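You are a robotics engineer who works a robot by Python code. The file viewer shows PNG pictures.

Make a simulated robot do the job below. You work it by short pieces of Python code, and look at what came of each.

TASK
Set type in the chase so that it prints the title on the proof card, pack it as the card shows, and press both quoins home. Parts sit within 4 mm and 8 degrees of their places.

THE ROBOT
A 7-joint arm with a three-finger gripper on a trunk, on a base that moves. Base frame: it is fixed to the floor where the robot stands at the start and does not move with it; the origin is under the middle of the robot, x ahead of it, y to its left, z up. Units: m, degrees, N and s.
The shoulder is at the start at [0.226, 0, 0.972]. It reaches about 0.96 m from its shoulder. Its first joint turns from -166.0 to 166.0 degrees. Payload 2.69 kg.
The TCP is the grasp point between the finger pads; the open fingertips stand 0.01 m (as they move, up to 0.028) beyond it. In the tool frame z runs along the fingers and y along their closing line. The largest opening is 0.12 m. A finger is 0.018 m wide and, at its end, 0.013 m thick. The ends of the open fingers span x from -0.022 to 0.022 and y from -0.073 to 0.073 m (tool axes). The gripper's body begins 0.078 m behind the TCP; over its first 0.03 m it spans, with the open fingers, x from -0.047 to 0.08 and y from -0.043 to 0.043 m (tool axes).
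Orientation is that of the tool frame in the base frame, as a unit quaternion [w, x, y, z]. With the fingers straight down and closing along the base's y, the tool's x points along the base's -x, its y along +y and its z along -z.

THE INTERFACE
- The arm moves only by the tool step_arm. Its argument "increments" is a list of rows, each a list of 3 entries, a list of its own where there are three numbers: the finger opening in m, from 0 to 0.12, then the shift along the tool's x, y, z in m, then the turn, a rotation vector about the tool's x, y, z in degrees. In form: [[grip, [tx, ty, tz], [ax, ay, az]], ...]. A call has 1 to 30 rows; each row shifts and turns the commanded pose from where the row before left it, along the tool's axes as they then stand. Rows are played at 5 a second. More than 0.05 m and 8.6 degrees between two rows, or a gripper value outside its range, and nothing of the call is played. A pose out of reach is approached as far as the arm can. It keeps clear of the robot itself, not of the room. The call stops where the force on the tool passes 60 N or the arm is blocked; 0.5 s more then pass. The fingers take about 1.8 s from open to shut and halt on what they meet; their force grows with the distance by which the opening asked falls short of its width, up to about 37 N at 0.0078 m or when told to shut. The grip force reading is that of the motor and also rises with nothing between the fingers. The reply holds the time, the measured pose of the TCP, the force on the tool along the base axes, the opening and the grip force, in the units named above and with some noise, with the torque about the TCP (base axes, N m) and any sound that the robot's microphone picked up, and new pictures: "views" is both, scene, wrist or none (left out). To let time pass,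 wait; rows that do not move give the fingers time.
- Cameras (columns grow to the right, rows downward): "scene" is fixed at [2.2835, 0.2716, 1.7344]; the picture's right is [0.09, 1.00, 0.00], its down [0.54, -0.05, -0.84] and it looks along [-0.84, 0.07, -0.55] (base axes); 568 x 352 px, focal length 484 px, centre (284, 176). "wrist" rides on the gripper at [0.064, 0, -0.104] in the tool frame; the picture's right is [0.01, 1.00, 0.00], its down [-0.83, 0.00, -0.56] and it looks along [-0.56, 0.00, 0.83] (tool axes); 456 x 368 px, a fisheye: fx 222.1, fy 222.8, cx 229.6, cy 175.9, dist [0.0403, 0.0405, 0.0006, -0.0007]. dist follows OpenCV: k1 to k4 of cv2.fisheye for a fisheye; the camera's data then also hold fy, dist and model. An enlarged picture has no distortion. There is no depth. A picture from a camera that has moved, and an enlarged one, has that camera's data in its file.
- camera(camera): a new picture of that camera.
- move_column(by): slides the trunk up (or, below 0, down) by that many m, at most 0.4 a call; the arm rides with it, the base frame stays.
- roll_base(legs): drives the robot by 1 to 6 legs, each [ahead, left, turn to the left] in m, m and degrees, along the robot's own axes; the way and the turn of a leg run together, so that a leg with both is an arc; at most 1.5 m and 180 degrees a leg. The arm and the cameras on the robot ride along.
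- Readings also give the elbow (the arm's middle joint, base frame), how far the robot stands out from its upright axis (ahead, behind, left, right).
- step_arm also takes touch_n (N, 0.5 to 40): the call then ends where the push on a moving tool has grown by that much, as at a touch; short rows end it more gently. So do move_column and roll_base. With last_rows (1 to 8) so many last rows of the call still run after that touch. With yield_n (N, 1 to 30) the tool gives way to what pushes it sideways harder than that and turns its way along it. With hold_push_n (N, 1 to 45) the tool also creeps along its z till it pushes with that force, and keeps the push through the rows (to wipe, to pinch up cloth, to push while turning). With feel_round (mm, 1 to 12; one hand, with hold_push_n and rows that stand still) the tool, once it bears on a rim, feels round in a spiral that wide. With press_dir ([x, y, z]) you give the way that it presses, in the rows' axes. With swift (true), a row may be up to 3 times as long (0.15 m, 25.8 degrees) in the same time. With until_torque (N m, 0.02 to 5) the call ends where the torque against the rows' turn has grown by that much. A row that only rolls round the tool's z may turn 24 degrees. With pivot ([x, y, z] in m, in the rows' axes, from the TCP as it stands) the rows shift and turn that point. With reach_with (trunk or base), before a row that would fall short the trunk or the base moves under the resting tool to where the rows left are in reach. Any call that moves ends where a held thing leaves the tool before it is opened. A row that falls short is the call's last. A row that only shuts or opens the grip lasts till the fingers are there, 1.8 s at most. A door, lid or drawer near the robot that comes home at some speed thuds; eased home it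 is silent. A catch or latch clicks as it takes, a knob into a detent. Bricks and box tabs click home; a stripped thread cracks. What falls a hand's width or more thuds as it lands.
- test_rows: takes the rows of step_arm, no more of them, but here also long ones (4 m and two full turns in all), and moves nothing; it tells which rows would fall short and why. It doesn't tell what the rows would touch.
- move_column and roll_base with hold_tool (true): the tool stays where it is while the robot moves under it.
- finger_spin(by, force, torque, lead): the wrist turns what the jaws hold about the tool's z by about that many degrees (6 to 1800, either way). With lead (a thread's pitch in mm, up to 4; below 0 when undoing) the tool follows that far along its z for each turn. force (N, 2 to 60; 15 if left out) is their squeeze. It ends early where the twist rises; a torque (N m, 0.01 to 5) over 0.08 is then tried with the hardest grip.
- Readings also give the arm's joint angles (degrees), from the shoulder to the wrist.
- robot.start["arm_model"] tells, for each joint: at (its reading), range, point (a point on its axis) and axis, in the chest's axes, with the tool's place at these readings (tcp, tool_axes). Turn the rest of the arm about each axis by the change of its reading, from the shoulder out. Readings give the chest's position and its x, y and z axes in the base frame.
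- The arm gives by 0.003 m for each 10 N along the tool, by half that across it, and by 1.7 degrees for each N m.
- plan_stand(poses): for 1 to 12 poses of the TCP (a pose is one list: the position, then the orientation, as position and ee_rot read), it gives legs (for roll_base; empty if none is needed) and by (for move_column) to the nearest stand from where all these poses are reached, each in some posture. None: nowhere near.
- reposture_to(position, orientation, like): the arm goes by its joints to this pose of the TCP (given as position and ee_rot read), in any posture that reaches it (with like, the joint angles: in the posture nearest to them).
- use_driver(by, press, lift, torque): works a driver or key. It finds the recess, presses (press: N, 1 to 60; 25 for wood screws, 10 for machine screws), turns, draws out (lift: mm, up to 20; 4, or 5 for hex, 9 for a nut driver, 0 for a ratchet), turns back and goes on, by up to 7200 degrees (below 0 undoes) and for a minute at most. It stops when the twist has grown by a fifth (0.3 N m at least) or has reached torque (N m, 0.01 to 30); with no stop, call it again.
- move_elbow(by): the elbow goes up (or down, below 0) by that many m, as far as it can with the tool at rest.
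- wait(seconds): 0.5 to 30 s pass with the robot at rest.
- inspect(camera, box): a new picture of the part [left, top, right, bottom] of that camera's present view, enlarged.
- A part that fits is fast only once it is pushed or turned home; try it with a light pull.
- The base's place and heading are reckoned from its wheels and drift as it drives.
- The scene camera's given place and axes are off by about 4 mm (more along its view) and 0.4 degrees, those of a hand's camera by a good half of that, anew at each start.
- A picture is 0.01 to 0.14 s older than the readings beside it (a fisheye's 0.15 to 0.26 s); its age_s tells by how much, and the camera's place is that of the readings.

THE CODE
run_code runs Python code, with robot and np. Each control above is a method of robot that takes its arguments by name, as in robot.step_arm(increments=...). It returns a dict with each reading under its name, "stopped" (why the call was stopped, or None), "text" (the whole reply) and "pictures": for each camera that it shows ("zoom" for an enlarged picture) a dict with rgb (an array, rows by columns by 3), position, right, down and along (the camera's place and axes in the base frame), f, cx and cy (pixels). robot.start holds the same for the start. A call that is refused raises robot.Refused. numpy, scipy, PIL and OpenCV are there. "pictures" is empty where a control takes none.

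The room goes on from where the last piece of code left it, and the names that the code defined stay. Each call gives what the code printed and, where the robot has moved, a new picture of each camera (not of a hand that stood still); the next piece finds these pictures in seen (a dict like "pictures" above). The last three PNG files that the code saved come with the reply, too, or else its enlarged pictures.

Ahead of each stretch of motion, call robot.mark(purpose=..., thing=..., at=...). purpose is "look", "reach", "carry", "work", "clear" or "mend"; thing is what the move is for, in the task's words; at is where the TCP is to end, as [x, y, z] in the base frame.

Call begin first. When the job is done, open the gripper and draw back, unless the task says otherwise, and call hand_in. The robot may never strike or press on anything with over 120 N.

Request:
begin()

```text
The code runs in /workdir/runs/start0.
time_s: 0.0
position: [0.5107, -0.3236, 0.9981]
ee_rot: [0.0, 0.001, 1.0, 0.0]
wrist_force: [0.3, 0.0, -0.5]
ft_torque: [-0.02, 0.02, 0.01]
opening: 0.1199
grasp_force: 0.0
joint angles: [-9.1, 113.1, 67.6, 103.0, -118.5, -104.6, -102.2]
elbow: [0.5549, 0.0215, 1.1273]
trunk travel left (down, up): [-0.549, 0.064]
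robot x, y, heading: [0.0007, 0.0008, 0.1]
stands out: [0.623, 0.306, 0.306, 0.405]
chest position: [0.1259, 0.0013, 0.9713]
chest axes: [[1.0, 0.0, 0.0], [0.0, 1.0, 0.0], [0.0, 0.0, 1.0]]
at 0 s; pictures: scene, wrist
```

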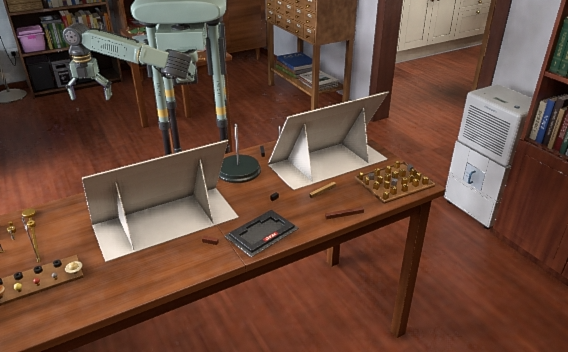

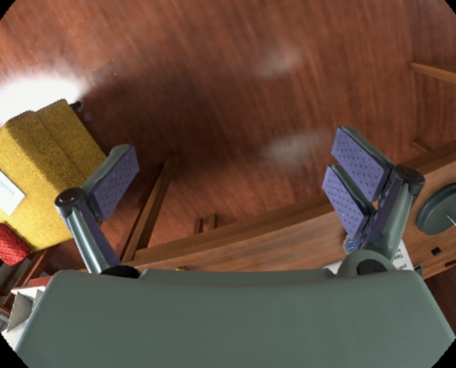

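```python
import numpy as np, cv2
from PIL import Image
print(robot.start.keys())
for k,v in robot.start.items():
    if k not in ('pictures','text'): print(k, v)
for k,p in robot.start['pictures'].items():
    print(k,{a:(b if a!='rgb' else b.shape) for a,b in p.items()})
r=robot.inspect(camera='scene',box=[190,170,370,280])
r=robot.inspect(camera='scene',box=[330,140,450,220])
r=robot.inspect(camera='scene',box=[200,100,320,200])
```

```text
dict_keys(['stopped', 'text', 'time_s', 'position', 'ee_rot', 'wrist_force', 'ft_torque', 'opening', 'grasp_force', 'joint angles', 'elbow', 'trunk travel left (down, up)', 'robot x, y, heading', 'stands out', 'chest position', 'chest axes', 'pictures', 'arm_model'])
stopped None
time_s 0.0
position [0.5107, -0.3236, 0.9981]
ee_rot [0.0, 0.001, 1.0, 0.0]
wrist_force [0.3, 0.0, -0.5]
ft_torque [-0.02, 0.02, 0.01]
opening 0.1199
grasp_force 0.0
joint angles [-9.1, 113.1, 67.6, 103.0, -118.5, -104.6, -102.2]
elbow [0.5549, 0.0215, 1.1273]
trunk travel left (down, up) [-0.549, 0.064]
robot x, y, heading [0.0007, 0.0008, 0.1]
stands out [0.623, 0.306, 0.306, 0.405]
chest position [0.1259, 0.0013, 0.9713]
chest axes [[1.0, 0.0, 0.0], [0.0, 1.0, 0.0], [0.0, 0.0, 1.0]]
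arm_model {'at': [-9.12, 113.1, 67.59, 103.0, -118.47, -104.64, -102.19], 'range': [[-164.0, 164.0], [-66.0, 124.0], [-147.0, 147.0], [2.0, 147.0], [-164.0, 164.0], [-115.0, 115.0], [-172.0, 172.0]], 'point': [[0.1, 0.0, 0.1], [0.1, 0.0, 0.0], [0.1981, 0.0157, 0.0424], [0.4269, 0.0194, 0.1536], [0.4345, -0.0919, 0.1991], [0.3842, -0.3233, 0.2611], [0.3842, -0.3233, 0.1911]], 'axis': [[0.0, 0.0, -1.0], [0.1585, -0.9874, 0.0], [0.9082, 0.1458, 0.3923], [0.4185, -0.3189, -0.8504], [-0.2054, -0.9453, 0.2534], [-0.9772, 0.2124, 0.0001], [-0.0002, -0.0007, -1.0]], 'slides': [False, False, False, False, False, False, False], 'tcp': [0.3841, -0.3235, 0.0257], 'tool_axes': [[-1.0, 0.0012, 0.0002], [0.0012, 1.0, -0.0007], [-0.0002, -0.0007, -1.0]]}
scene {'position': array([2.2835, 0.2716, 1.7344]), 'right': array([0.0859, 0.9963, 0.    ]), 'down': array([ 0.5431, -0.0468, -0.8384]), 'along': array([-0.8353,  0.072 , -0.5451]), 'f': 483.6, 'cx': 284.0, 'cy': 176.0, 'age_s': 0.051, 'rgb': (352, 568, 3)}
wrist {'position': array([ 0.4455, -0.3226,  1.1013]), 'right': array([-0.0035,  1.    , -0.0016]), 'down': array([0.8325, 0.0037, 0.5539]), 'along': array([ 5.539e-01,  6.000e-04, -8.326e-01]), 'f': 222.1, 'cx': 229.6, 'cy': 175.9, 'fy': 222.8, 'dist': array([ 0.0403,  0.0405,  0.0006, -0.0007]), 'model': 'fisheye', 'age_s': 0.234, 'rgb': (368, 456, 3)}
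at 0 s; pictures: 002_zoom.png, 003_zoom.png, 004_zoom.png
```

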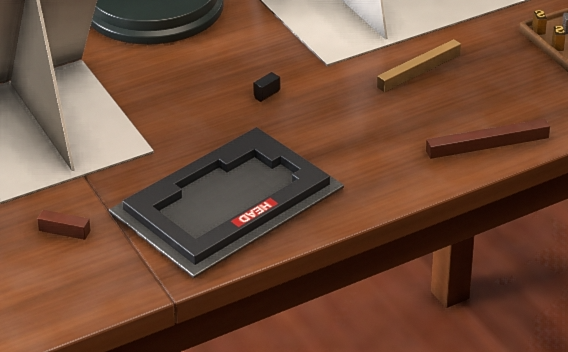

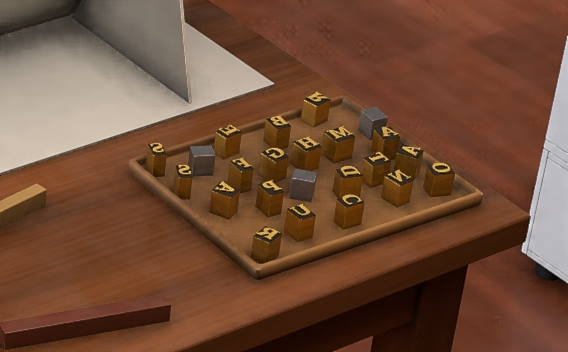

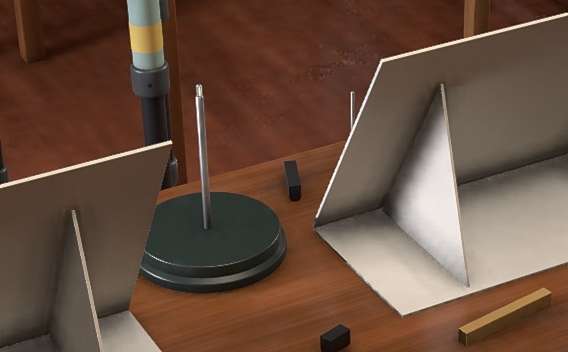

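```python
from scipy.spatial.transform import Rotation as Rot
def ray(p,u,v):
    if p.get('model')=='fisheye':
        K=np.array([[p['f'],0,p['cx']],[0,p['fy'],p['cy']],[0,0,1.]])
        x,y=cv2.fisheye.undistortPoints(np.array([[[u,v]]],float),K,np.array(p['dist'],float))[0,0]
    else:
        x=(u-p['cx'])/p['f'];y=(v-p['cy'])/p.get('fy',p['f'])
    d=np.array(p['along'])+x*np.array(p['right'])+y*np.array(p['down'])
    return d/np.linalg.norm(d)
def onz(p,u,v,z):
    d=ray(p,u,v);o=np.array(p['position']);return o+d*(z-o[2])/d[2]
def proj(p,P):
    P=np.atleast_2d(np.array(P,float))-np.array(p['position'])
    X=P@np.array(p['right']);Y=P@np.array(p['down']);Z=P@np.array(p['along'])
    if p.get('model')=='fisheye':
        r=np.hypot(X,Y)+1e-12;th=np.arctan2(r,Z);k=p['dist']
        td=th*(1+k[0]*th**2+k[1]*th**4+k[2]*th**6+k[3]*th**8)
        return np.stack([p['cx']+p['f']*td*X/r,p['cy']+p['fy']*td*Y/r],1)
    return np.stack([p['cx']+p['f']*X/Z,p['cy']+p.get('fy',p['f'])*Y/Z],1)
def tri(obs):
    A=np.zeros((3,3));b=np.zeros(3)
    for p,u,v in obs:
        d=ray(p,u,v);M=np.eye(3)-np.outer(d,d);A+=M;b+=M@np.array(p['position'])
    X=np.linalg.solve(A,b)
    res=[np.linalg.norm(np.cross(X-np.array(p['position']),ray(p,u,v))) for p,u,v in obs]
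    return X,res
S0=robot.start['pictures']['scene'];W0=robot.start['pictures']['wrist']
for z in (0.7,0.75,0.8):
    print(z)
    for n,(u,v) in dict(chase=(261,232),tray=(394,181),corner=(444,189),base=(240,167),c1=(107,259),c1b=(237,215),c2=(294,189),c2b=(387,158),edge=(0,335+17),e2=(245,265),bk=(0,215),bk2=(270,142)).items():
        print('  ',n,onz(S0,u,v,z).round(3))
print(onz(S0,399,335,0))
z1=robot.inspect(camera='wrist',box=[336,150,456,290])['pictures']['zoom']
z2=robot.inspect(camera='scene',box=[0,150,150,330])['pictures']['zoom']
z3=robot.inspect(camera='scene',box=[345,150,440,210])['pictures']['zoom']
```

```text
0.7
   chase [1.033 0.303 0.7  ]
   tray [0.77  0.828 0.7  ]
   corner [0.84  1.001 0.7  ]
   base [0.617 0.237 0.7  ]
   c1 [ 1.122 -0.18   0.7  ]
   c1b [0.933 0.223 0.7  ]
   c2 [0.791 0.438 0.7  ]
   c2b [0.598 0.847 0.7  ]
   edge [ 1.446 -0.373  0.7  ]
   e2 [1.186 0.247 0.7  ]
   bk [ 0.862 -0.601  0.7  ]
   bk2 [0.42 0.37 0.7 ]
0.75
   chase [1.093 0.301 0.75 ]
   tray [0.843 0.802 0.75 ]
   corner [0.91  0.966 0.75 ]
   base [0.697 0.239 0.75 ]
   c1 [ 1.178 -0.158  0.75 ]
   c1b [0.998 0.226 0.75 ]
   c2 [0.863 0.43  0.75 ]
   c2b [0.68  0.819 0.75 ]
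   edge [ 1.487 -0.342  0.75 ]
   e2 [1.239 0.248 0.75 ]
   bk [ 0.931 -0.559  0.75 ]
   bk2 [0.51  0.366 0.75 ]
0.8
   chase [1.154 0.3   0.8  ]
   tray [0.917 0.775 0.8  ]
   corner [0.979 0.931 0.8  ]
   base [0.778 0.24  0.8  ]
   c1 [ 1.234 -0.136  0.8  ]
   c1b [1.064 0.228 0.8  ]
   c2 [0.935 0.422 0.8  ]
   c2b [0.761 0.792 0.8  ]
   edge [ 1.527 -0.311  0.8  ]
   e2 [1.292 0.249 0.8  ]
   bk [ 1.    -0.517  0.8  ]
   bk2 [0.6   0.361 0.8  ]
[0.93886016 0.89188853 0.        ]
at 0 s; pictures: 005_zoom.png, 006_zoom.png, 007_zoom.png
```

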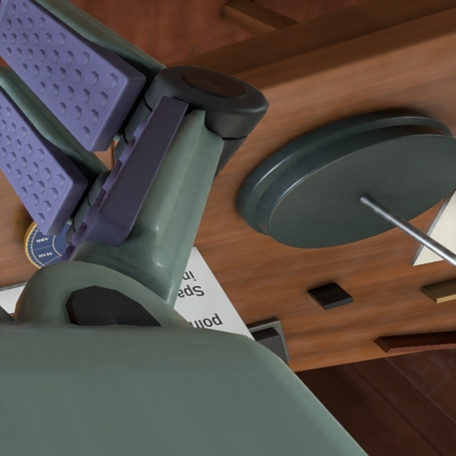

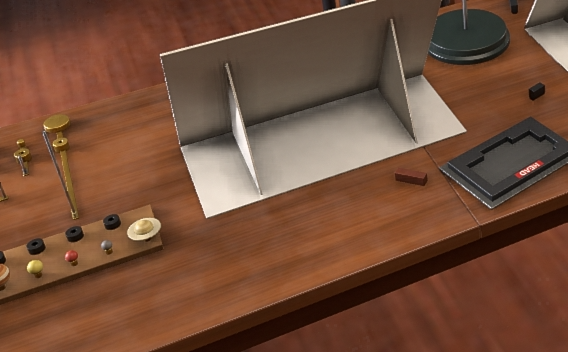

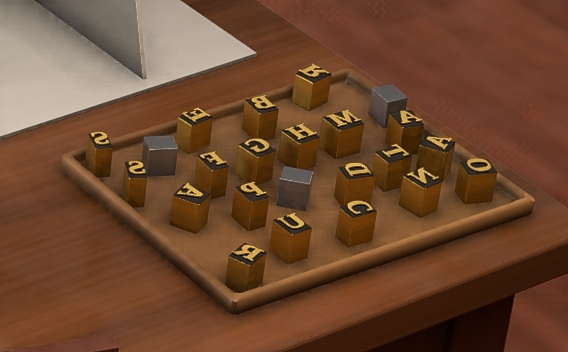

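```python
zc=robot.inspect(camera='scene',box=[214,202,309,261])['pictures']['zoom']
zb=robot.inspect(camera='scene',box=[200,100,320,200])['pictures']['zoom']
print({a:(b if a!='rgb' else b.shape) for a,b in zb.items()})
print({a:(b if a!='rgb' else b.shape) for a,b in z1.items()})
print('rod foot',tri([(zb,206,228),(z1,364,200)]))
zd=robot.inspect(camera='scene',box=[265,170,370,235])['pictures']['zoom']
ze=robot.inspect(camera='scene',box=[255,80,405,200])['pictures']['zoom']
def save(p,name,s=1,rot=False):
    im=Image.fromarray(p['rgb'] if isinstance(p,dict) else p)
    if s!=1: im=im.resize((int(im.width*s),int(im.height*s)),Image.LANCZOS)
    if rot: im=im.rotate(180)
    im.save(name)
save(zc,'a.png',2);save(zd,'b.png',2);save(ze,'c.png',2)
```

```text
{'position': array([2.2835, 0.2716, 1.7344]), 'right': array([0.0859, 0.9963, 0.    ]), 'down': array([ 0.5431, -0.0468, -0.8384]), 'along': array([-0.8353,  0.072 , -0.5451]), 'f': 1702.1, 'cx': 368.5, 'cy': 267.5, 'age_s': 0.051, 'rgb': (352, 568, 3)}
{'position': array([ 0.4455, -0.3226,  1.1013]), 'right': array([-0.0035,  1.    , -0.0016]), 'down': array([0.8325, 0.0037, 0.5539]), 'along': array([ 5.539e-01,  6.000e-04, -8.326e-01]), 'f': 445.2, 'cx': -229.4, 'cy': 91.6, 'age_s': 0.234, 'rgb': (456, 456, 3)}
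rod foot (array([0.76292481, 0.23501189, 0.80470557]), [np.float64(0.004177740882826748), np.float64(0.004177740882826759)])
at 0 s; pictures: a.png, b.png, c.png
```

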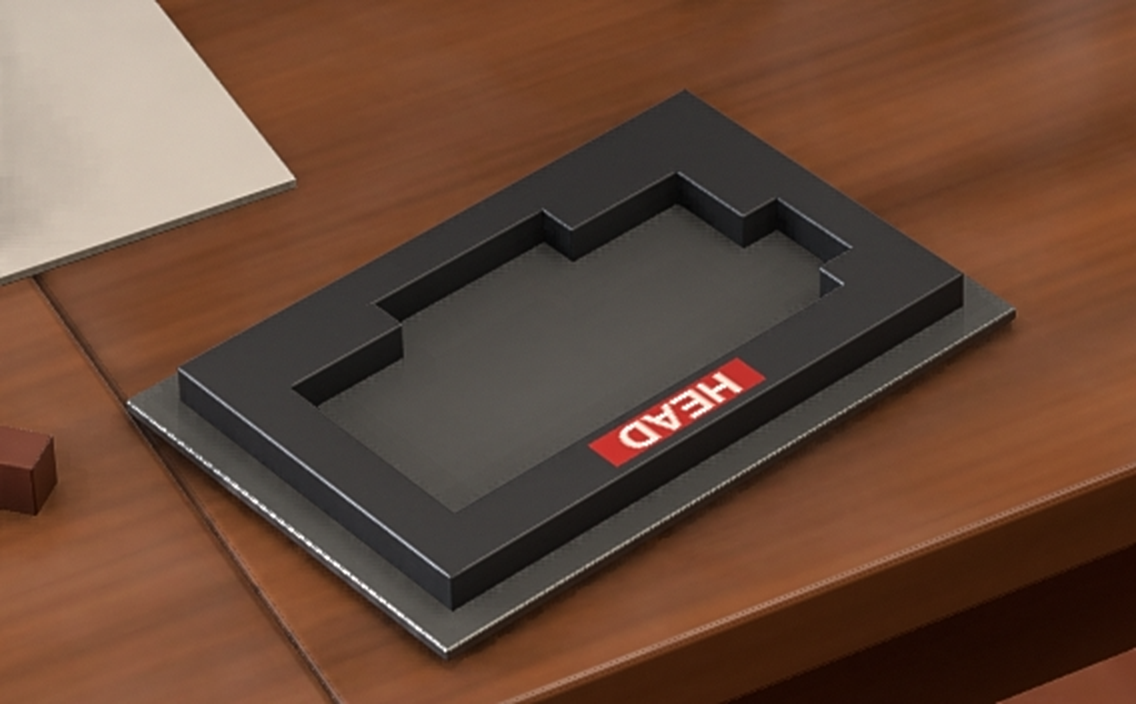

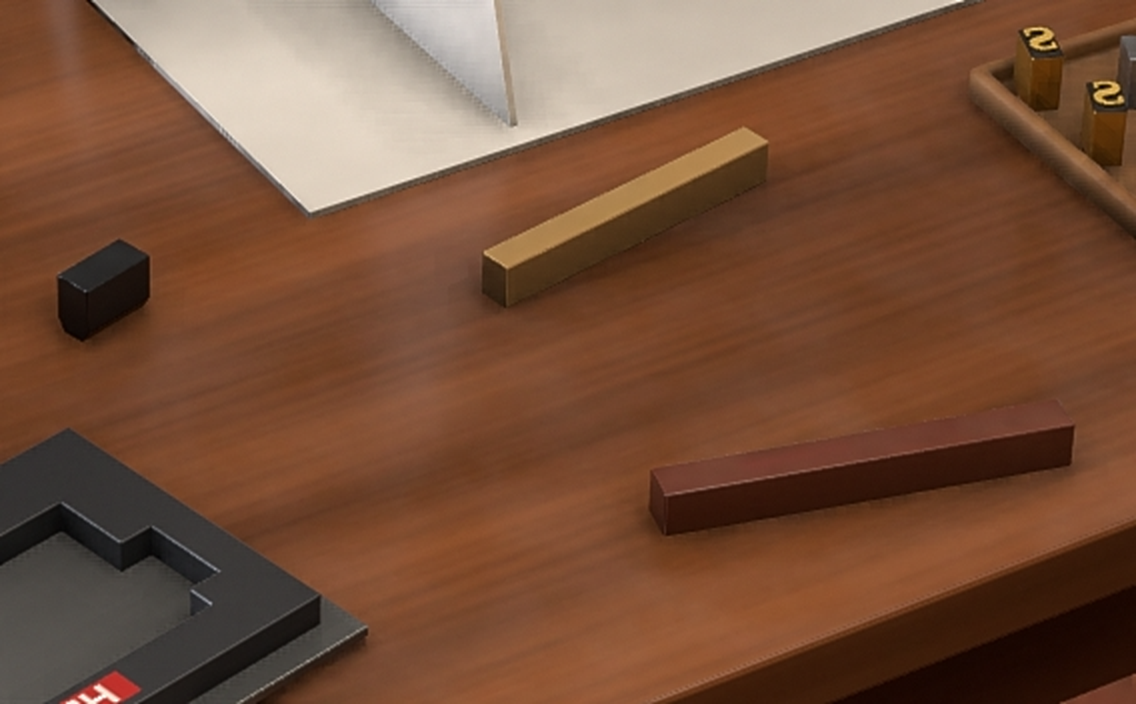

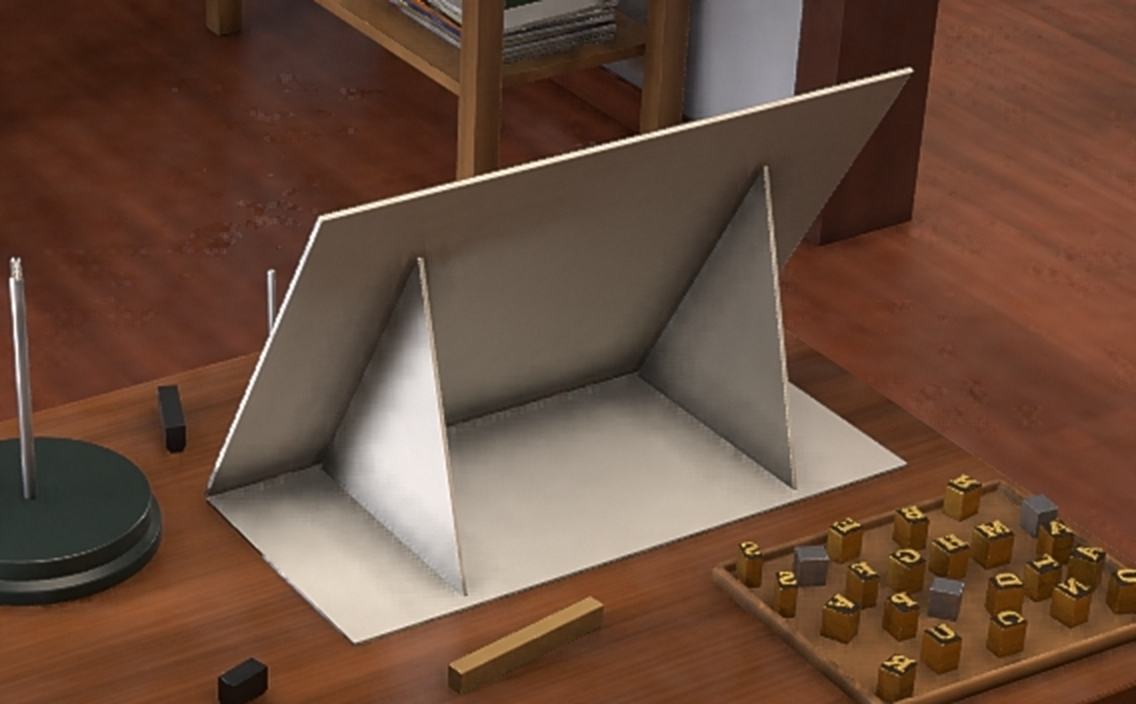

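```python
zt=0.772
def vplane(p,u,v,A,B):
    n=np.cross(B-A,[0,0,1.]);d=ray(p,u,v);o=np.array(p['position']);return o+d*((A-o)@n)/(d@n)
A=onz(ze,207/2,493/2,zt);B=onz(ze,358/2,640/2,zt);C=onz(ze,906/2,462/2,zt)
print('card2 foot',A,B,C,np.linalg.norm(A-B),np.linalg.norm(C-B),np.degrees(np.arctan2(*(B-A)[1::-1])),np.degrees(np.arctan2(*(C-B)[1::-1])))
T=vplane(ze,320/2,217/2,A,B);print('top',T)
print('top r',onz(ze,912/2,70/2,T[2]))
A1=onz(z2,182,146,zt);B1=onz(z2,207,216,zt);C1=onz(z2,465,131,zt);D1=onz(z2,423,75,zt)
print('card1 foot',A1,B1,C1,D1)
T1=vplane(z2,162,55,A1,B1);print(T1, vplane(S0,228,141,D1,C1))
F=np.array([0.763,0.235,0.805])
print('rod top',vplane(zb,199,85,F,F+np.array([0,1,0.])))
for n,(p,u,v,h) in dict(q1=(zd,104/2,267/2,.022),tan1=(zd,495/2,259/2,.018),tan2=(zd,757/2,135/2,.018),red1=(zd,659/2,483/2,.018),red2=(zd,1066/2,413/2,.018),q2a=(ze,168/2,387/2,.022),q2b=(ze,176/2,427/2,.022),sr1=(z2,397,173,.018),sr2=(z2,426,176,.018),
   ch1=(zc,180/2,370/2,.016),ch2=(zc,685/2,91/2,.016),ch3=(zc,962/2,274/2,.016),ch4=(zc,453/2,575/2,.016),
   t1=(z3,66,156,.01),t2=(z3,236,303,.01),t3=(z3,531,200,.01),t4=(z3,347,73,.01),
   e1=(S0,444,187,0),e2=(S0,245,265,0),e3=(ze,0,412/2,0),e4=(ze,250/2,353/2,0),e5=(z2,0,125,0),e6=(z2,160,84,0),e7=(ze,800/2,340/2,0)).items():
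    P=onz(p,u,v,zt+h);print(n,P.round(4),'n,t',round(P[0]*.9135+P[1]*.4067,3),round(-P[0]*.4067+P[1]*.9135,3))
zr=robot.inspect(camera='scene',box=[100,0,260,180])['pictures']['zoom']
save(zr,'a.png',2)
zz=robot.inspect(camera='wrist',box=[120,180,456,300])['pictures']['zoom'];save(zz,'b.png',2,True)
```

```text
card2 foot [0.72064992 0.34708687 0.772     ] [0.89568263 0.42708819 0.772     ] [0.72130971 0.80797615 0.772     ] 0.19244910270634588 0.41890518684528166 24.563478179428003 114.59860547169839
top [0.85221954 0.40722273 1.03095619]
top r [0.67850959 0.79249498 1.03095619]
card1 foot [ 1.03821538 -0.22699553  0.772     ] [ 1.20908095 -0.1504152   0.772     ] [1.03803478 0.22909339 0.772     ] [0.86776936 0.15490629 0.772     ]
[ 1.17408231 -0.16610126  1.03343588] [1.0027234  0.21370771 1.03298829]
rod top [0.763      0.23418696 0.96713221]
q1 [0.9546 0.3544 0.794 ] n,t 1.016 -0.064
tan1 [0.9551 0.4771 0.79  ] n,t 1.067 0.047
tan2 [0.8931 0.571  0.79  ] n,t 1.048 0.158
red1 [1.073  0.5102 0.79  ] n,t 1.188 0.03
red2 [1.0495 0.6374 0.79  ] n,t 1.218 0.155
q2a [0.6184 0.3273 0.794 ] n,t 0.698 0.047
q2b [0.6721 0.33   0.794 ] n,t 0.748 0.028
sr1 [1.1569 0.1257 0.79  ] n,t 1.108 -0.356
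sr2 [1.1678 0.1701 0.79  ] n,t 1.136 -0.32
ch1 [1.1356 0.2027 0.788 ] n,t 1.12 -0.277
ch2 [1.0291 0.3384 0.788 ] n,t 1.078 -0.109
ch3 [1.1141 0.4052 0.788 ] n,t 1.183 -0.083
ch4 [1.2192 0.2697 0.788 ] n,t 1.223 -0.25
t1 [0.8501 0.6534 0.782 ] n,t 1.042 0.251
t2 [1.0095 0.7178 0.782 ] n,t 1.214 0.245
t3 [0.9218 0.9214 0.782 ] n,t 1.217 0.467
t4 [0.7692 0.854  0.782 ] n,t 1.05 0.467
e1 [0.9281 0.9549 0.772 ] n,t 1.236 0.495
e2 [1.2621 0.2483 0.772 ] n,t 1.254 -0.287
e3 [0.604  0.2135 0.772 ] n,t 0.639 -0.051
e4 [0.5359 0.3882 0.772 ] n,t 0.647 0.137
e5 [ 0.9552 -0.5427  0.772 ] n,t 0.652 -0.884
e6 [ 0.8561 -0.3084  0.772 ] n,t 0.657 -0.63
e7 [0.5504 0.7776 0.772 ] n,t 0.819 0.487
at 0 s; pictures: a.png, b.png
```

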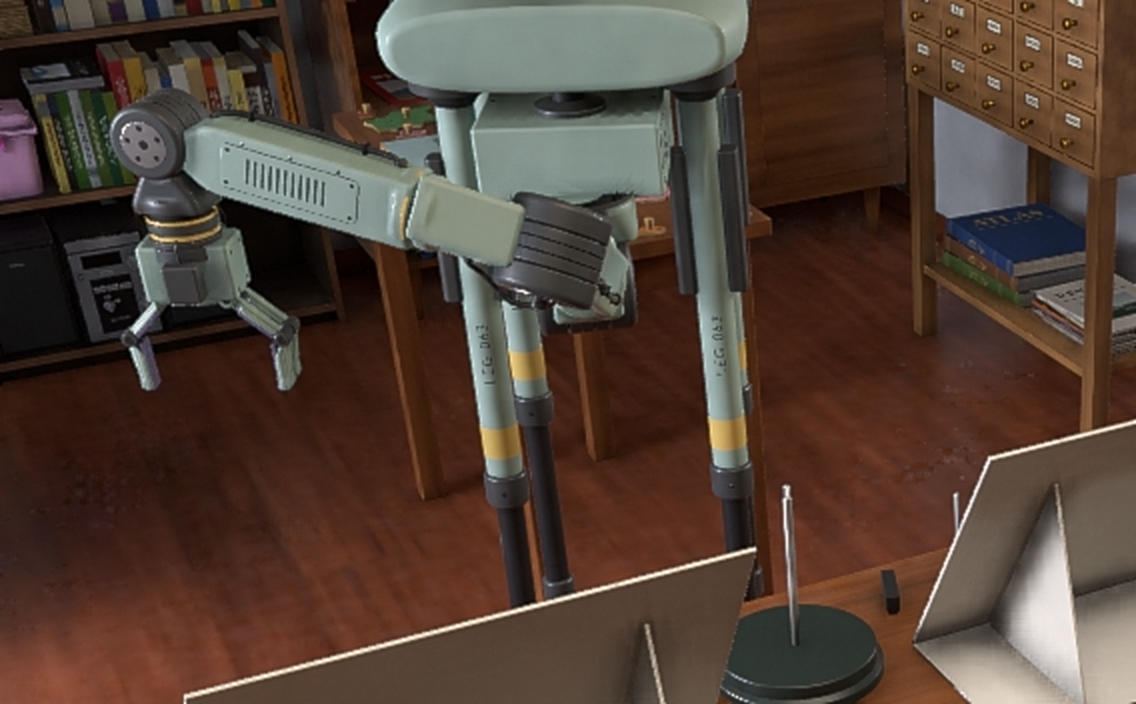

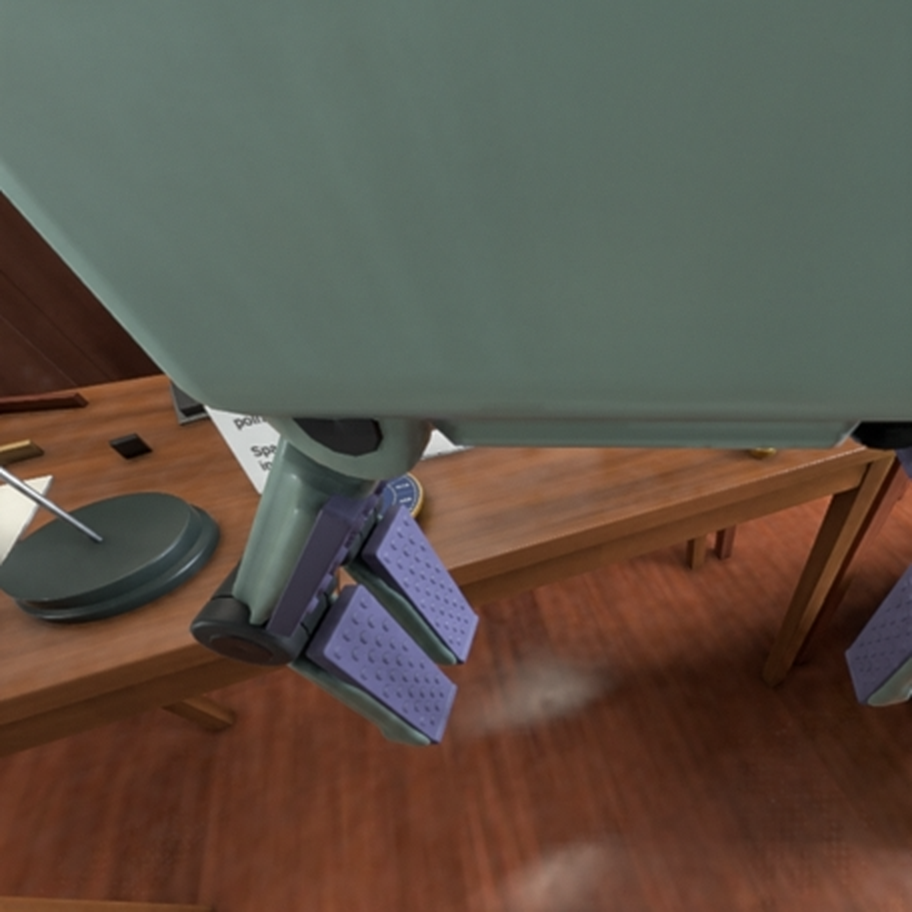

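```python
ang=np.radians(24.4)
Nn=np.array([np.cos(ang),np.sin(ang),0]);Tt=np.array([-np.sin(ang),np.cos(ang),0])
def nt(P): return np.array([P[0]*Nn[0]+P[1]*Nn[1],P[0]*Tt[0]+P[1]*Tt[1]]+([P[2]] if len(P)>2 else []))
def xy(n,t,z=0): return n*Nn+t*Tt+np.array([0,0,z])
za=robot.inspect(camera='scene',box=[250,0,568,200])['pictures']['zoom'];save(za,'a.png',2)
zb2=robot.inspect(camera='scene',box=[370,130,568,352])['pictures']['zoom'];save(zb2,'b.png',2)
save(W0,'c.png',2.5,True)
for n,(u,v) in dict(cat1=(271,96),cat2=(313,135),cat3=(345,118),door1=(372,121),door2=(389,118),door3=(478,95),deh1=(444,200),deh2=(489,228),shelf1=(492,232),shelf2=(568,282),leg1=(399,335),leg2=(332,264),bt1=(220,128),bt2=(175,72)).items():
    P=onz(S0,u,v,0);print(n,P.round(3),nt(P).round(3))
for n,(u,v) in dict(tleg=(172,156),chair1=(108,155),chair2=(70,100),chair3=(80,105),l2=(412,66),l3=(414,142),far1=(197,219),far2=(212,214)).items():
    P=onz(W0,u,v,0);print(n,P.round(3),nt(P).round(3))
```

```text
cat1 [-1.675  0.498  0.   ] [-1.319  1.145  0.   ]
cat2 [-0.922  0.768  0.   ] [-0.523  1.081  0.   ]
cat3 [-1.187  1.065  0.   ] [-0.641  1.46   0.   ]
door1 [-1.116  1.269  0.   ] [-0.492  1.616  0.   ]
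door2 [-1.157  1.418  0.   ] [-0.468  1.77   0.   ]
door3 [-1.539  2.327  0.   ] [-0.44   2.755  0.   ]
deh1 [-0.022  1.452  0.   ] [0.58  1.331 0.   ]
deh2 [0.262 1.608 0.   ] [0.902 1.356 0.   ]
shelf1 [0.297 1.609 0.   ] [0.935 1.342 0.   ]
shelf2 [0.699 1.811 0.   ] [1.385 1.36  0.   ]
leg1 [0.939 0.892 0.   ] [1.223 0.424 0.   ]
leg2 [0.474 0.675 0.   ] [0.71  0.419 0.   ]
bt1 [-1.098  0.064  0.   ] [-0.974  0.512  0.   ]
bt2 [-2.335 -0.406  0.   ] [-2.294  0.595  0.   ]
tleg [ 1.043 -0.653  0.   ] [ 0.68  -1.026  0.   ]
chair1 [ 1.029 -1.066  0.   ] [ 0.496 -1.396  0.   ]
chair2 [ 0.668 -1.228  0.   ] [ 0.101 -1.394  0.   ]
chair3 [ 0.704 -1.167  0.   ] [ 0.159 -1.353  0.   ]
l2 [0.451 0.678 0.   ] [0.69  0.431 0.   ]
l3 [0.907 0.886 0.   ] [1.192 0.433 0.   ]
far1 [ 1.539 -0.548  0.   ] [ 1.175 -1.135  0.   ]
far2 [ 1.489 -0.44   0.   ] [ 1.174 -1.016  0.   ]
at 0 s; pictures: a.png, b.png, c.png
```

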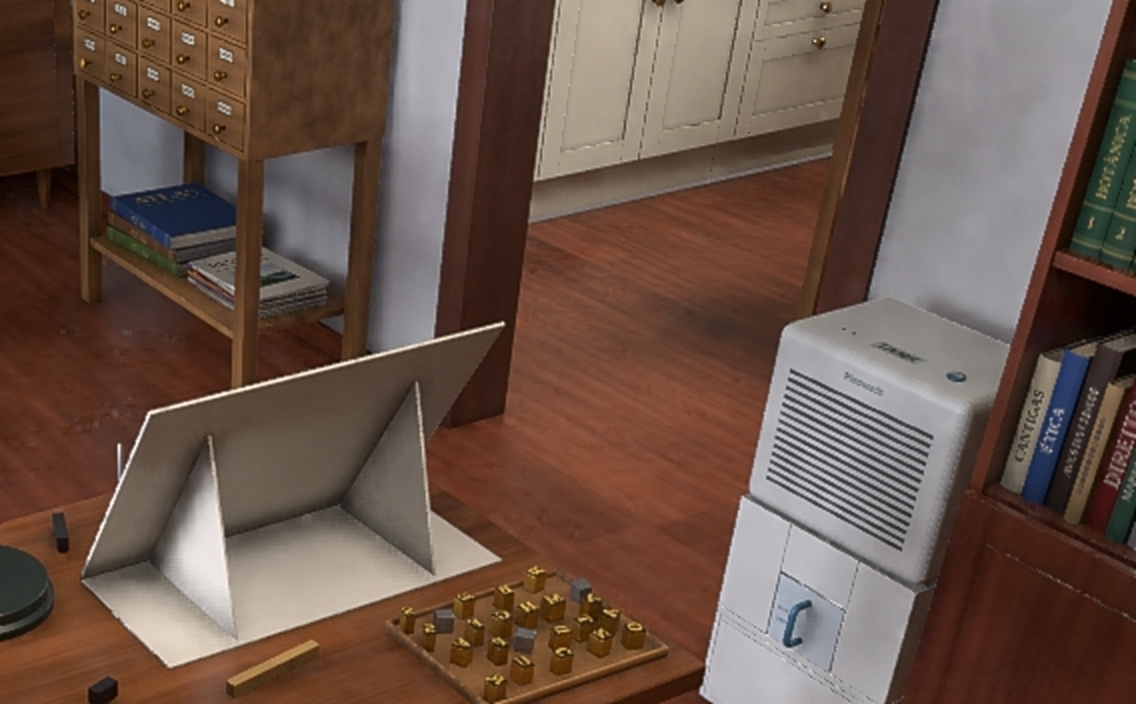

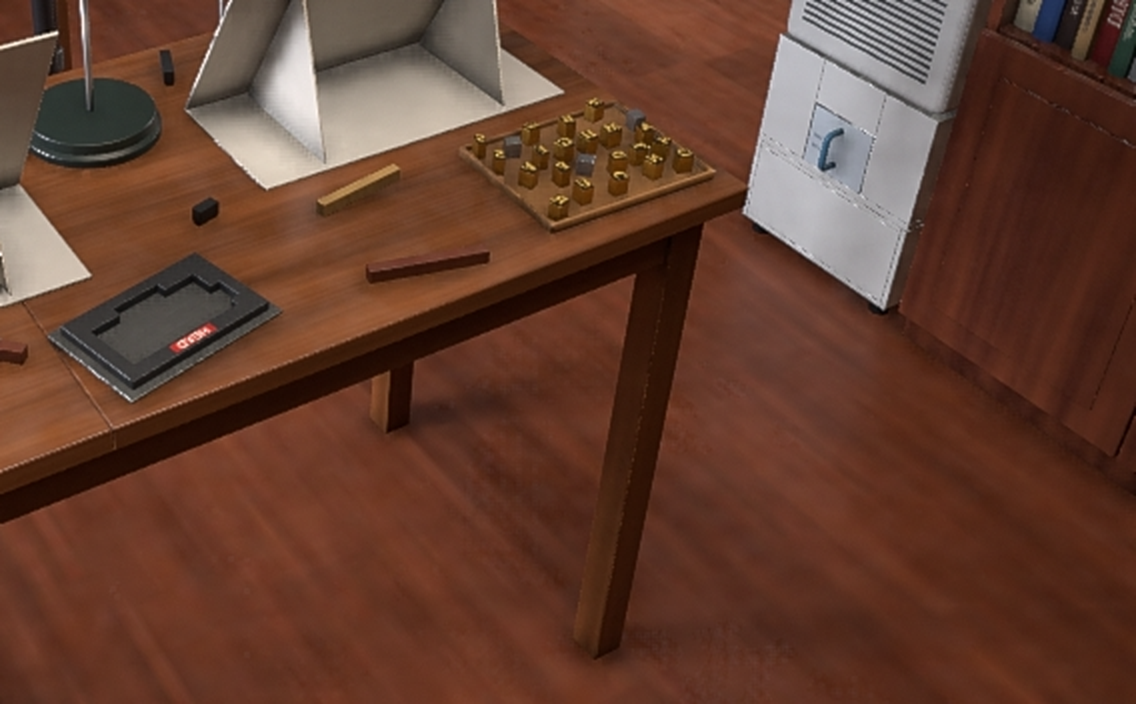

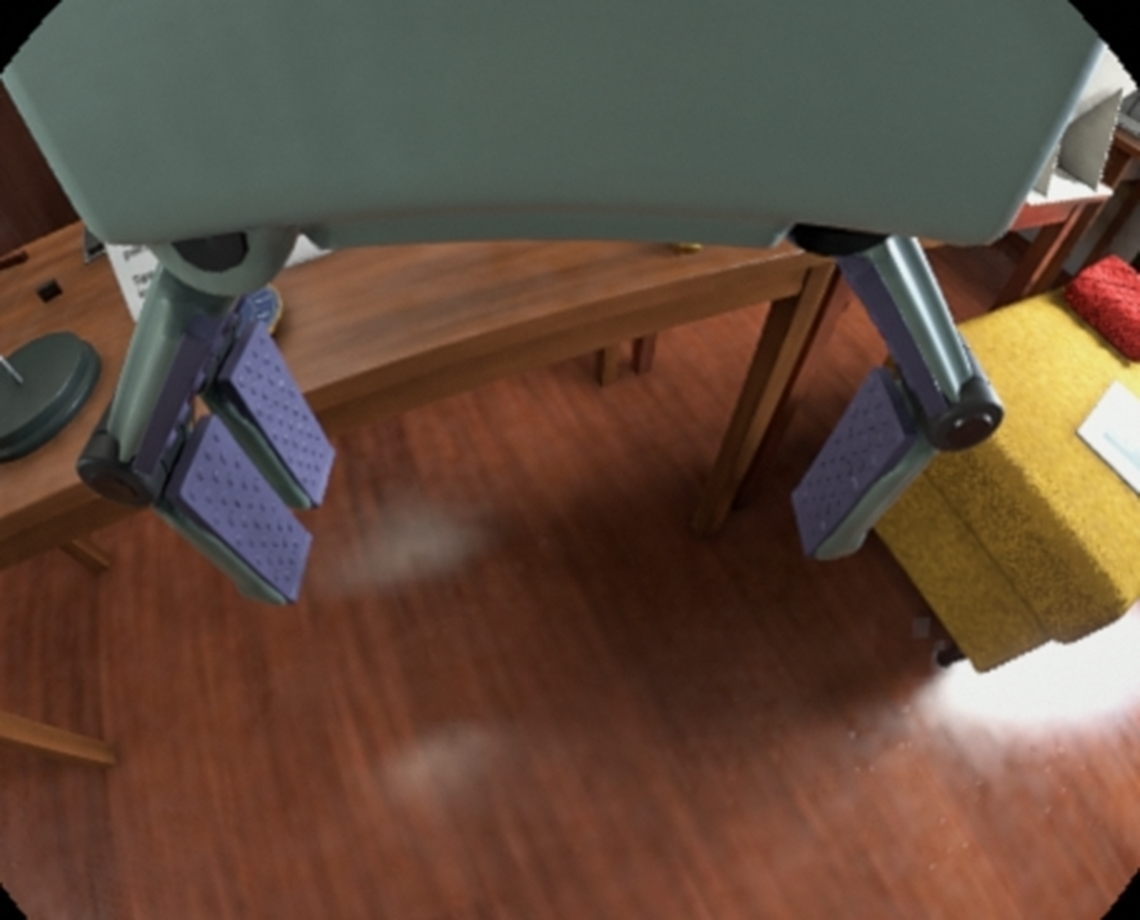

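```python
from scipy.spatial.transform import Slerp
ST={'last':robot.start}
def qR(q): return Rot.from_quat([q[1],q[2],q[3],q[0]])
def Rq(R): x,y,z,w=R.as_quat(); return [float(w),float(x),float(y),float(z)]
RD=Rot.from_matrix(np.diag([-1,1,-1.]))
def Rdown(yaw,tilt=0):  # yaw 0: camera on the -x side, looking to +x; tilt>0: fingers lean ahead
    return Rot.from_euler('z',yaw,degrees=True)*Rot.from_euler('y',-tilt,degrees=True)*RD
def cur():
    r=ST['last'];return np.array(r['position'],float),qR(r['ee_rot'])
def show(r):
    ST['last']=r
    p,R=cur();M=R.as_matrix()
    yaw=np.degrees(np.arctan2(-M[0,1],M[1,1]))
    print('t',r['time_s'],'stop',r['stopped'],'pos',p,'yaw %.2f'%yaw,'zax',M[:,2].round(4),'F',r['wrist_force'],'open',r['opening'],'gf',r['grasp_force'])
    print('   q',r['joint angles'],'elb',r['elbow'],'base',r['robot x, y, heading'],'out',r['stands out'],[ (k,r[k]) for k in r if 'sound' in k or 'mean' in k])
    return r
def rows_of(p0,R0,poses):
    rows=[]
    for p,R,g in poses:
        t=R0.inv().apply(np.array(p)-p0);w=(R0.inv()*R).as_rotvec(degrees=True)
        rows.append([float(g),[float(a) for a in t],[float(a) for a in w]]);p0,R0=np.array(p),R
    return rows
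def path(p0,R0,g0,wps,vmax=0.045,wmax=7.5,acc=0.018,blend=0.04,vend=0.0):
    """wps: list of (pos,Rot,grip). rounded corners, eased ends; returns poses per row"""
    P=[np.array(p0,float)]+[np.array(w[0],float) for w in wps];Rs=[R0]+[w[1] for w in wps];G=[g0]+[w[2] for w in wps]
    L=[max(np.linalg.norm(P[i+1]-P[i]),np.degrees((Rs[i].inv()*Rs[i+1]).magnitude())*vmax/wmax,1e-5) for i in range(len(wps))]
    S=np.r_[0,np.cumsum(L)];n=2000;s=np.linspace(0,S[-1],n)
    RV=np.array([(R*R0.inv()).as_rotvec() for R in Rs]);X=np.c_[np.array(P),RV]
    Y=np.stack([np.interp(s,S,X[:,k]) for k in range(6)],1)
    for i in range(1,len(wps)):
        b=min(blend,L[i-1]*0.45,L[i]*0.45);m=(s>S[i]-b)&(s<S[i]+b);u=((s[m]-S[i]+b)/(2*b))[:,None]
        a=X[i]+(X[i-1]-X[i])*b/L[i-1];c=X[i]+(X[i+1]-X[i])*b/L[i]
        Y[m]=(1-u)**2*a+2*u*(1-u)*X[i]+u**2*c
    v=np.minimum(vmax,np.minimum(np.sqrt(2*acc*s+0.004**2),np.sqrt(2*acc*0.6*(S[-1]-s)+max(vend,0.002)**2)))
    T=np.r_[0,np.cumsum(np.diff(s)/(0.5*(v[1:]+v[:-1])))];N=max(1,int(np.ceil(T[-1])))
    out=[]
    for k in range(1,N+1):
        sk=np.interp(T[-1]*k/N,T,s);y=np.array([np.interp(sk,s,Y[:,j]) for j in range(6)])
        gi=min(np.searchsorted(S,sk-1e-9),len(G)-1)
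        out.append((y[:3],Rot.from_rotvec(y[3:])*R0,G[max(gi,1)]))
    return out
p0,R0=cur()
look=path(p0,R0,0.12,[([0.53,-0.15,1.02],Rdown(0,35),0.12)])
rows=rows_of(p0,R0,look);print(len(rows))
print(robot.test_rows(increments=rows)['text'])
```

```text
8
every row is in reach
at 0 s; pictures: scene, wrist
```

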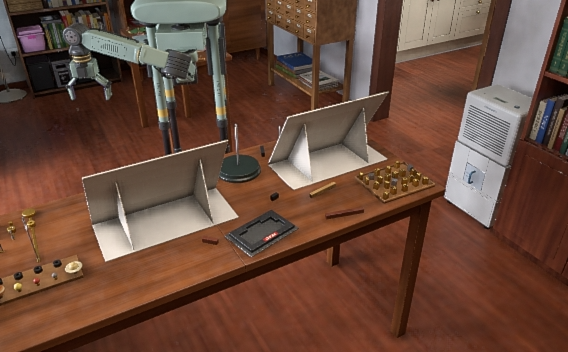

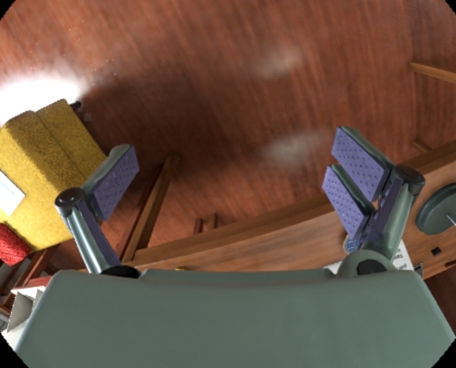

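```python
def zoom_avg(cam,box,n=4):
    ps=[robot.inspect(camera=cam,box=box)['pictures']['zoom'] for _ in range(n)]
    p=dict(ps[0]);p['rgb']=np.mean([q['rgb'] for q in ps],0).round().astype(np.uint8);return p
TRAY0=zoom_avg('scene',[348,152,443,211]);CH0=zoom_avg('scene',[214,202,309,261])
def leg_to(frm,to):
    th0=np.radians(frm[2]);d=np.array(to[:2])-np.array(frm[:2]);c,s=np.cos(th0),np.sin(th0)
    d=np.array([c*d[0]+s*d[1],-s*d[0]+c*d[1]]);a=np.radians(to[2]-frm[2])
    if abs(a)<1e-6: return [float(d[0]),float(d[1]),0.]
    V=np.array([[np.sin(a),-(1-np.cos(a))],[1-np.cos(a),np.sin(a)]])/a
    v=np.linalg.solve(V,d);return [float(v[0]),float(v[1]),float(np.degrees(a))]
robot.mark(purpose='look',thing='proof card',at=[0.53,-0.15,1.02])
r=show(robot.step_arm(increments=rows))
B=xy(0.0,0.39)
robot.mark(purpose='look',thing='proof card',at=[float(a) for a in xy(0.53,0.24,1.02)])
r=show(robot.roll_base(legs=[leg_to(r['robot x, y, heading'],[B[0],B[1],24.4])]))
print(B); print(r['text'])
```

```text
t 2.1 stop None pos [ 0.5292 -0.148   1.0183] yaw -0.18 zax [ 0.5723 -0.0044 -0.82  ] F [0.4, 0.3, 0.0] open 0.1199 gf 0.0
   q [-40.4, 112.0, 46.5, 137.2, -102.4, -108.4, -101.0] elb [0.4891, 0.1893, 1.1315] base [0.0007, 0.0008, 0.1] out [0.566, 0.306, 0.306, 0.306] []
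t 5.7 stop None pos [0.3827 0.4431 1.0191] yaw 24.11 zax [ 0.5212  0.2289 -0.8222] F [0.5, 0.0, 0.2] open 0.1199 gf 0.0
   q [-40.3, 112.1, 46.6, 137.2, -102.4, -108.4, -101.0] elb [0.209, 0.7384, 1.133] base [-0.1598, 0.3633, 24.1] out [0.566, 0.306, 0.306, 0.306] []
[-0.16111073  0.35516663  0.        ]
time_s: 5.7
position: [0.3827, 0.4431, 1.0191]
ee_rot: [0.292, -0.2, 0.933, 0.06]
wrist_force: [0.5, 0.0, 0.2]
ft_torque: [0.0, -0.03, -0.01]
opening: 0.1199
grasp_force: 0.0
joint angles: [-40.3, 112.1, 46.6, 137.2, -102.4, -108.4, -101.0]
elbow: [0.209, 0.7384, 1.133]
trunk travel left (down, up): [-0.549, 0.064]
robot x, y, heading: [-0.1598, 0.3633, 24.1]
stands out: [0.566, 0.306, 0.306, 0.306]
chest position: [-0.046, 0.4147, 0.9721]
chest axes: [[0.9114, 0.4115, 0.0], [-0.4115, 0.9114, 0.0002], [0.0001, -0.0002, 1.0]]
at 6 s; pictures: scene, wrist, 023_zoom.png, 024_zoom.png, 025_zoom.png
```

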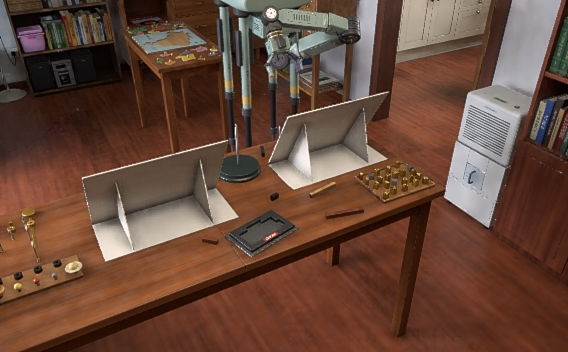

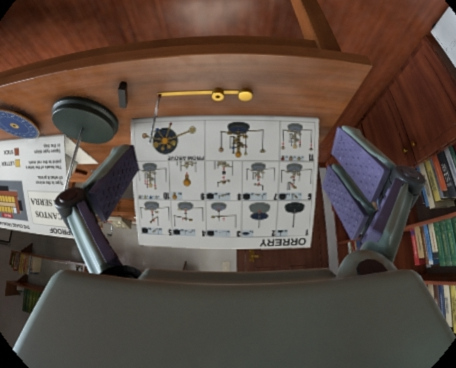

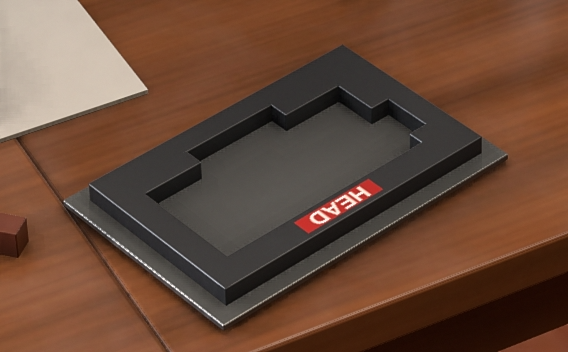

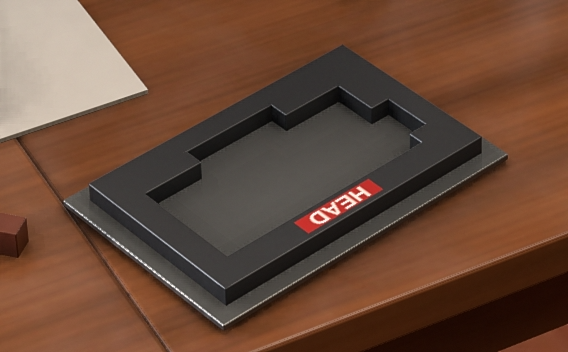

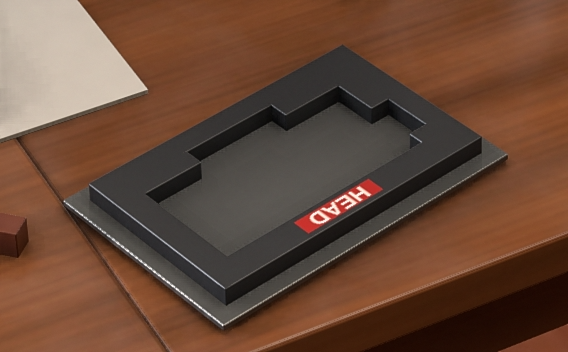

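```python
W1=seen['wrist']
c1=robot.inspect(camera='wrist',box=[0,130,110,245])['pictures']['zoom'];save(c1,'a.png',2,True)
c2=robot.inspect(camera='wrist',box=[40,60,280,180])['pictures']['zoom'];save(c2,'b.png',2,True)
save(W1,'c.png',2.5,True)
```

```text
at 6 s; pictures: a.png, b.png, c.png
```

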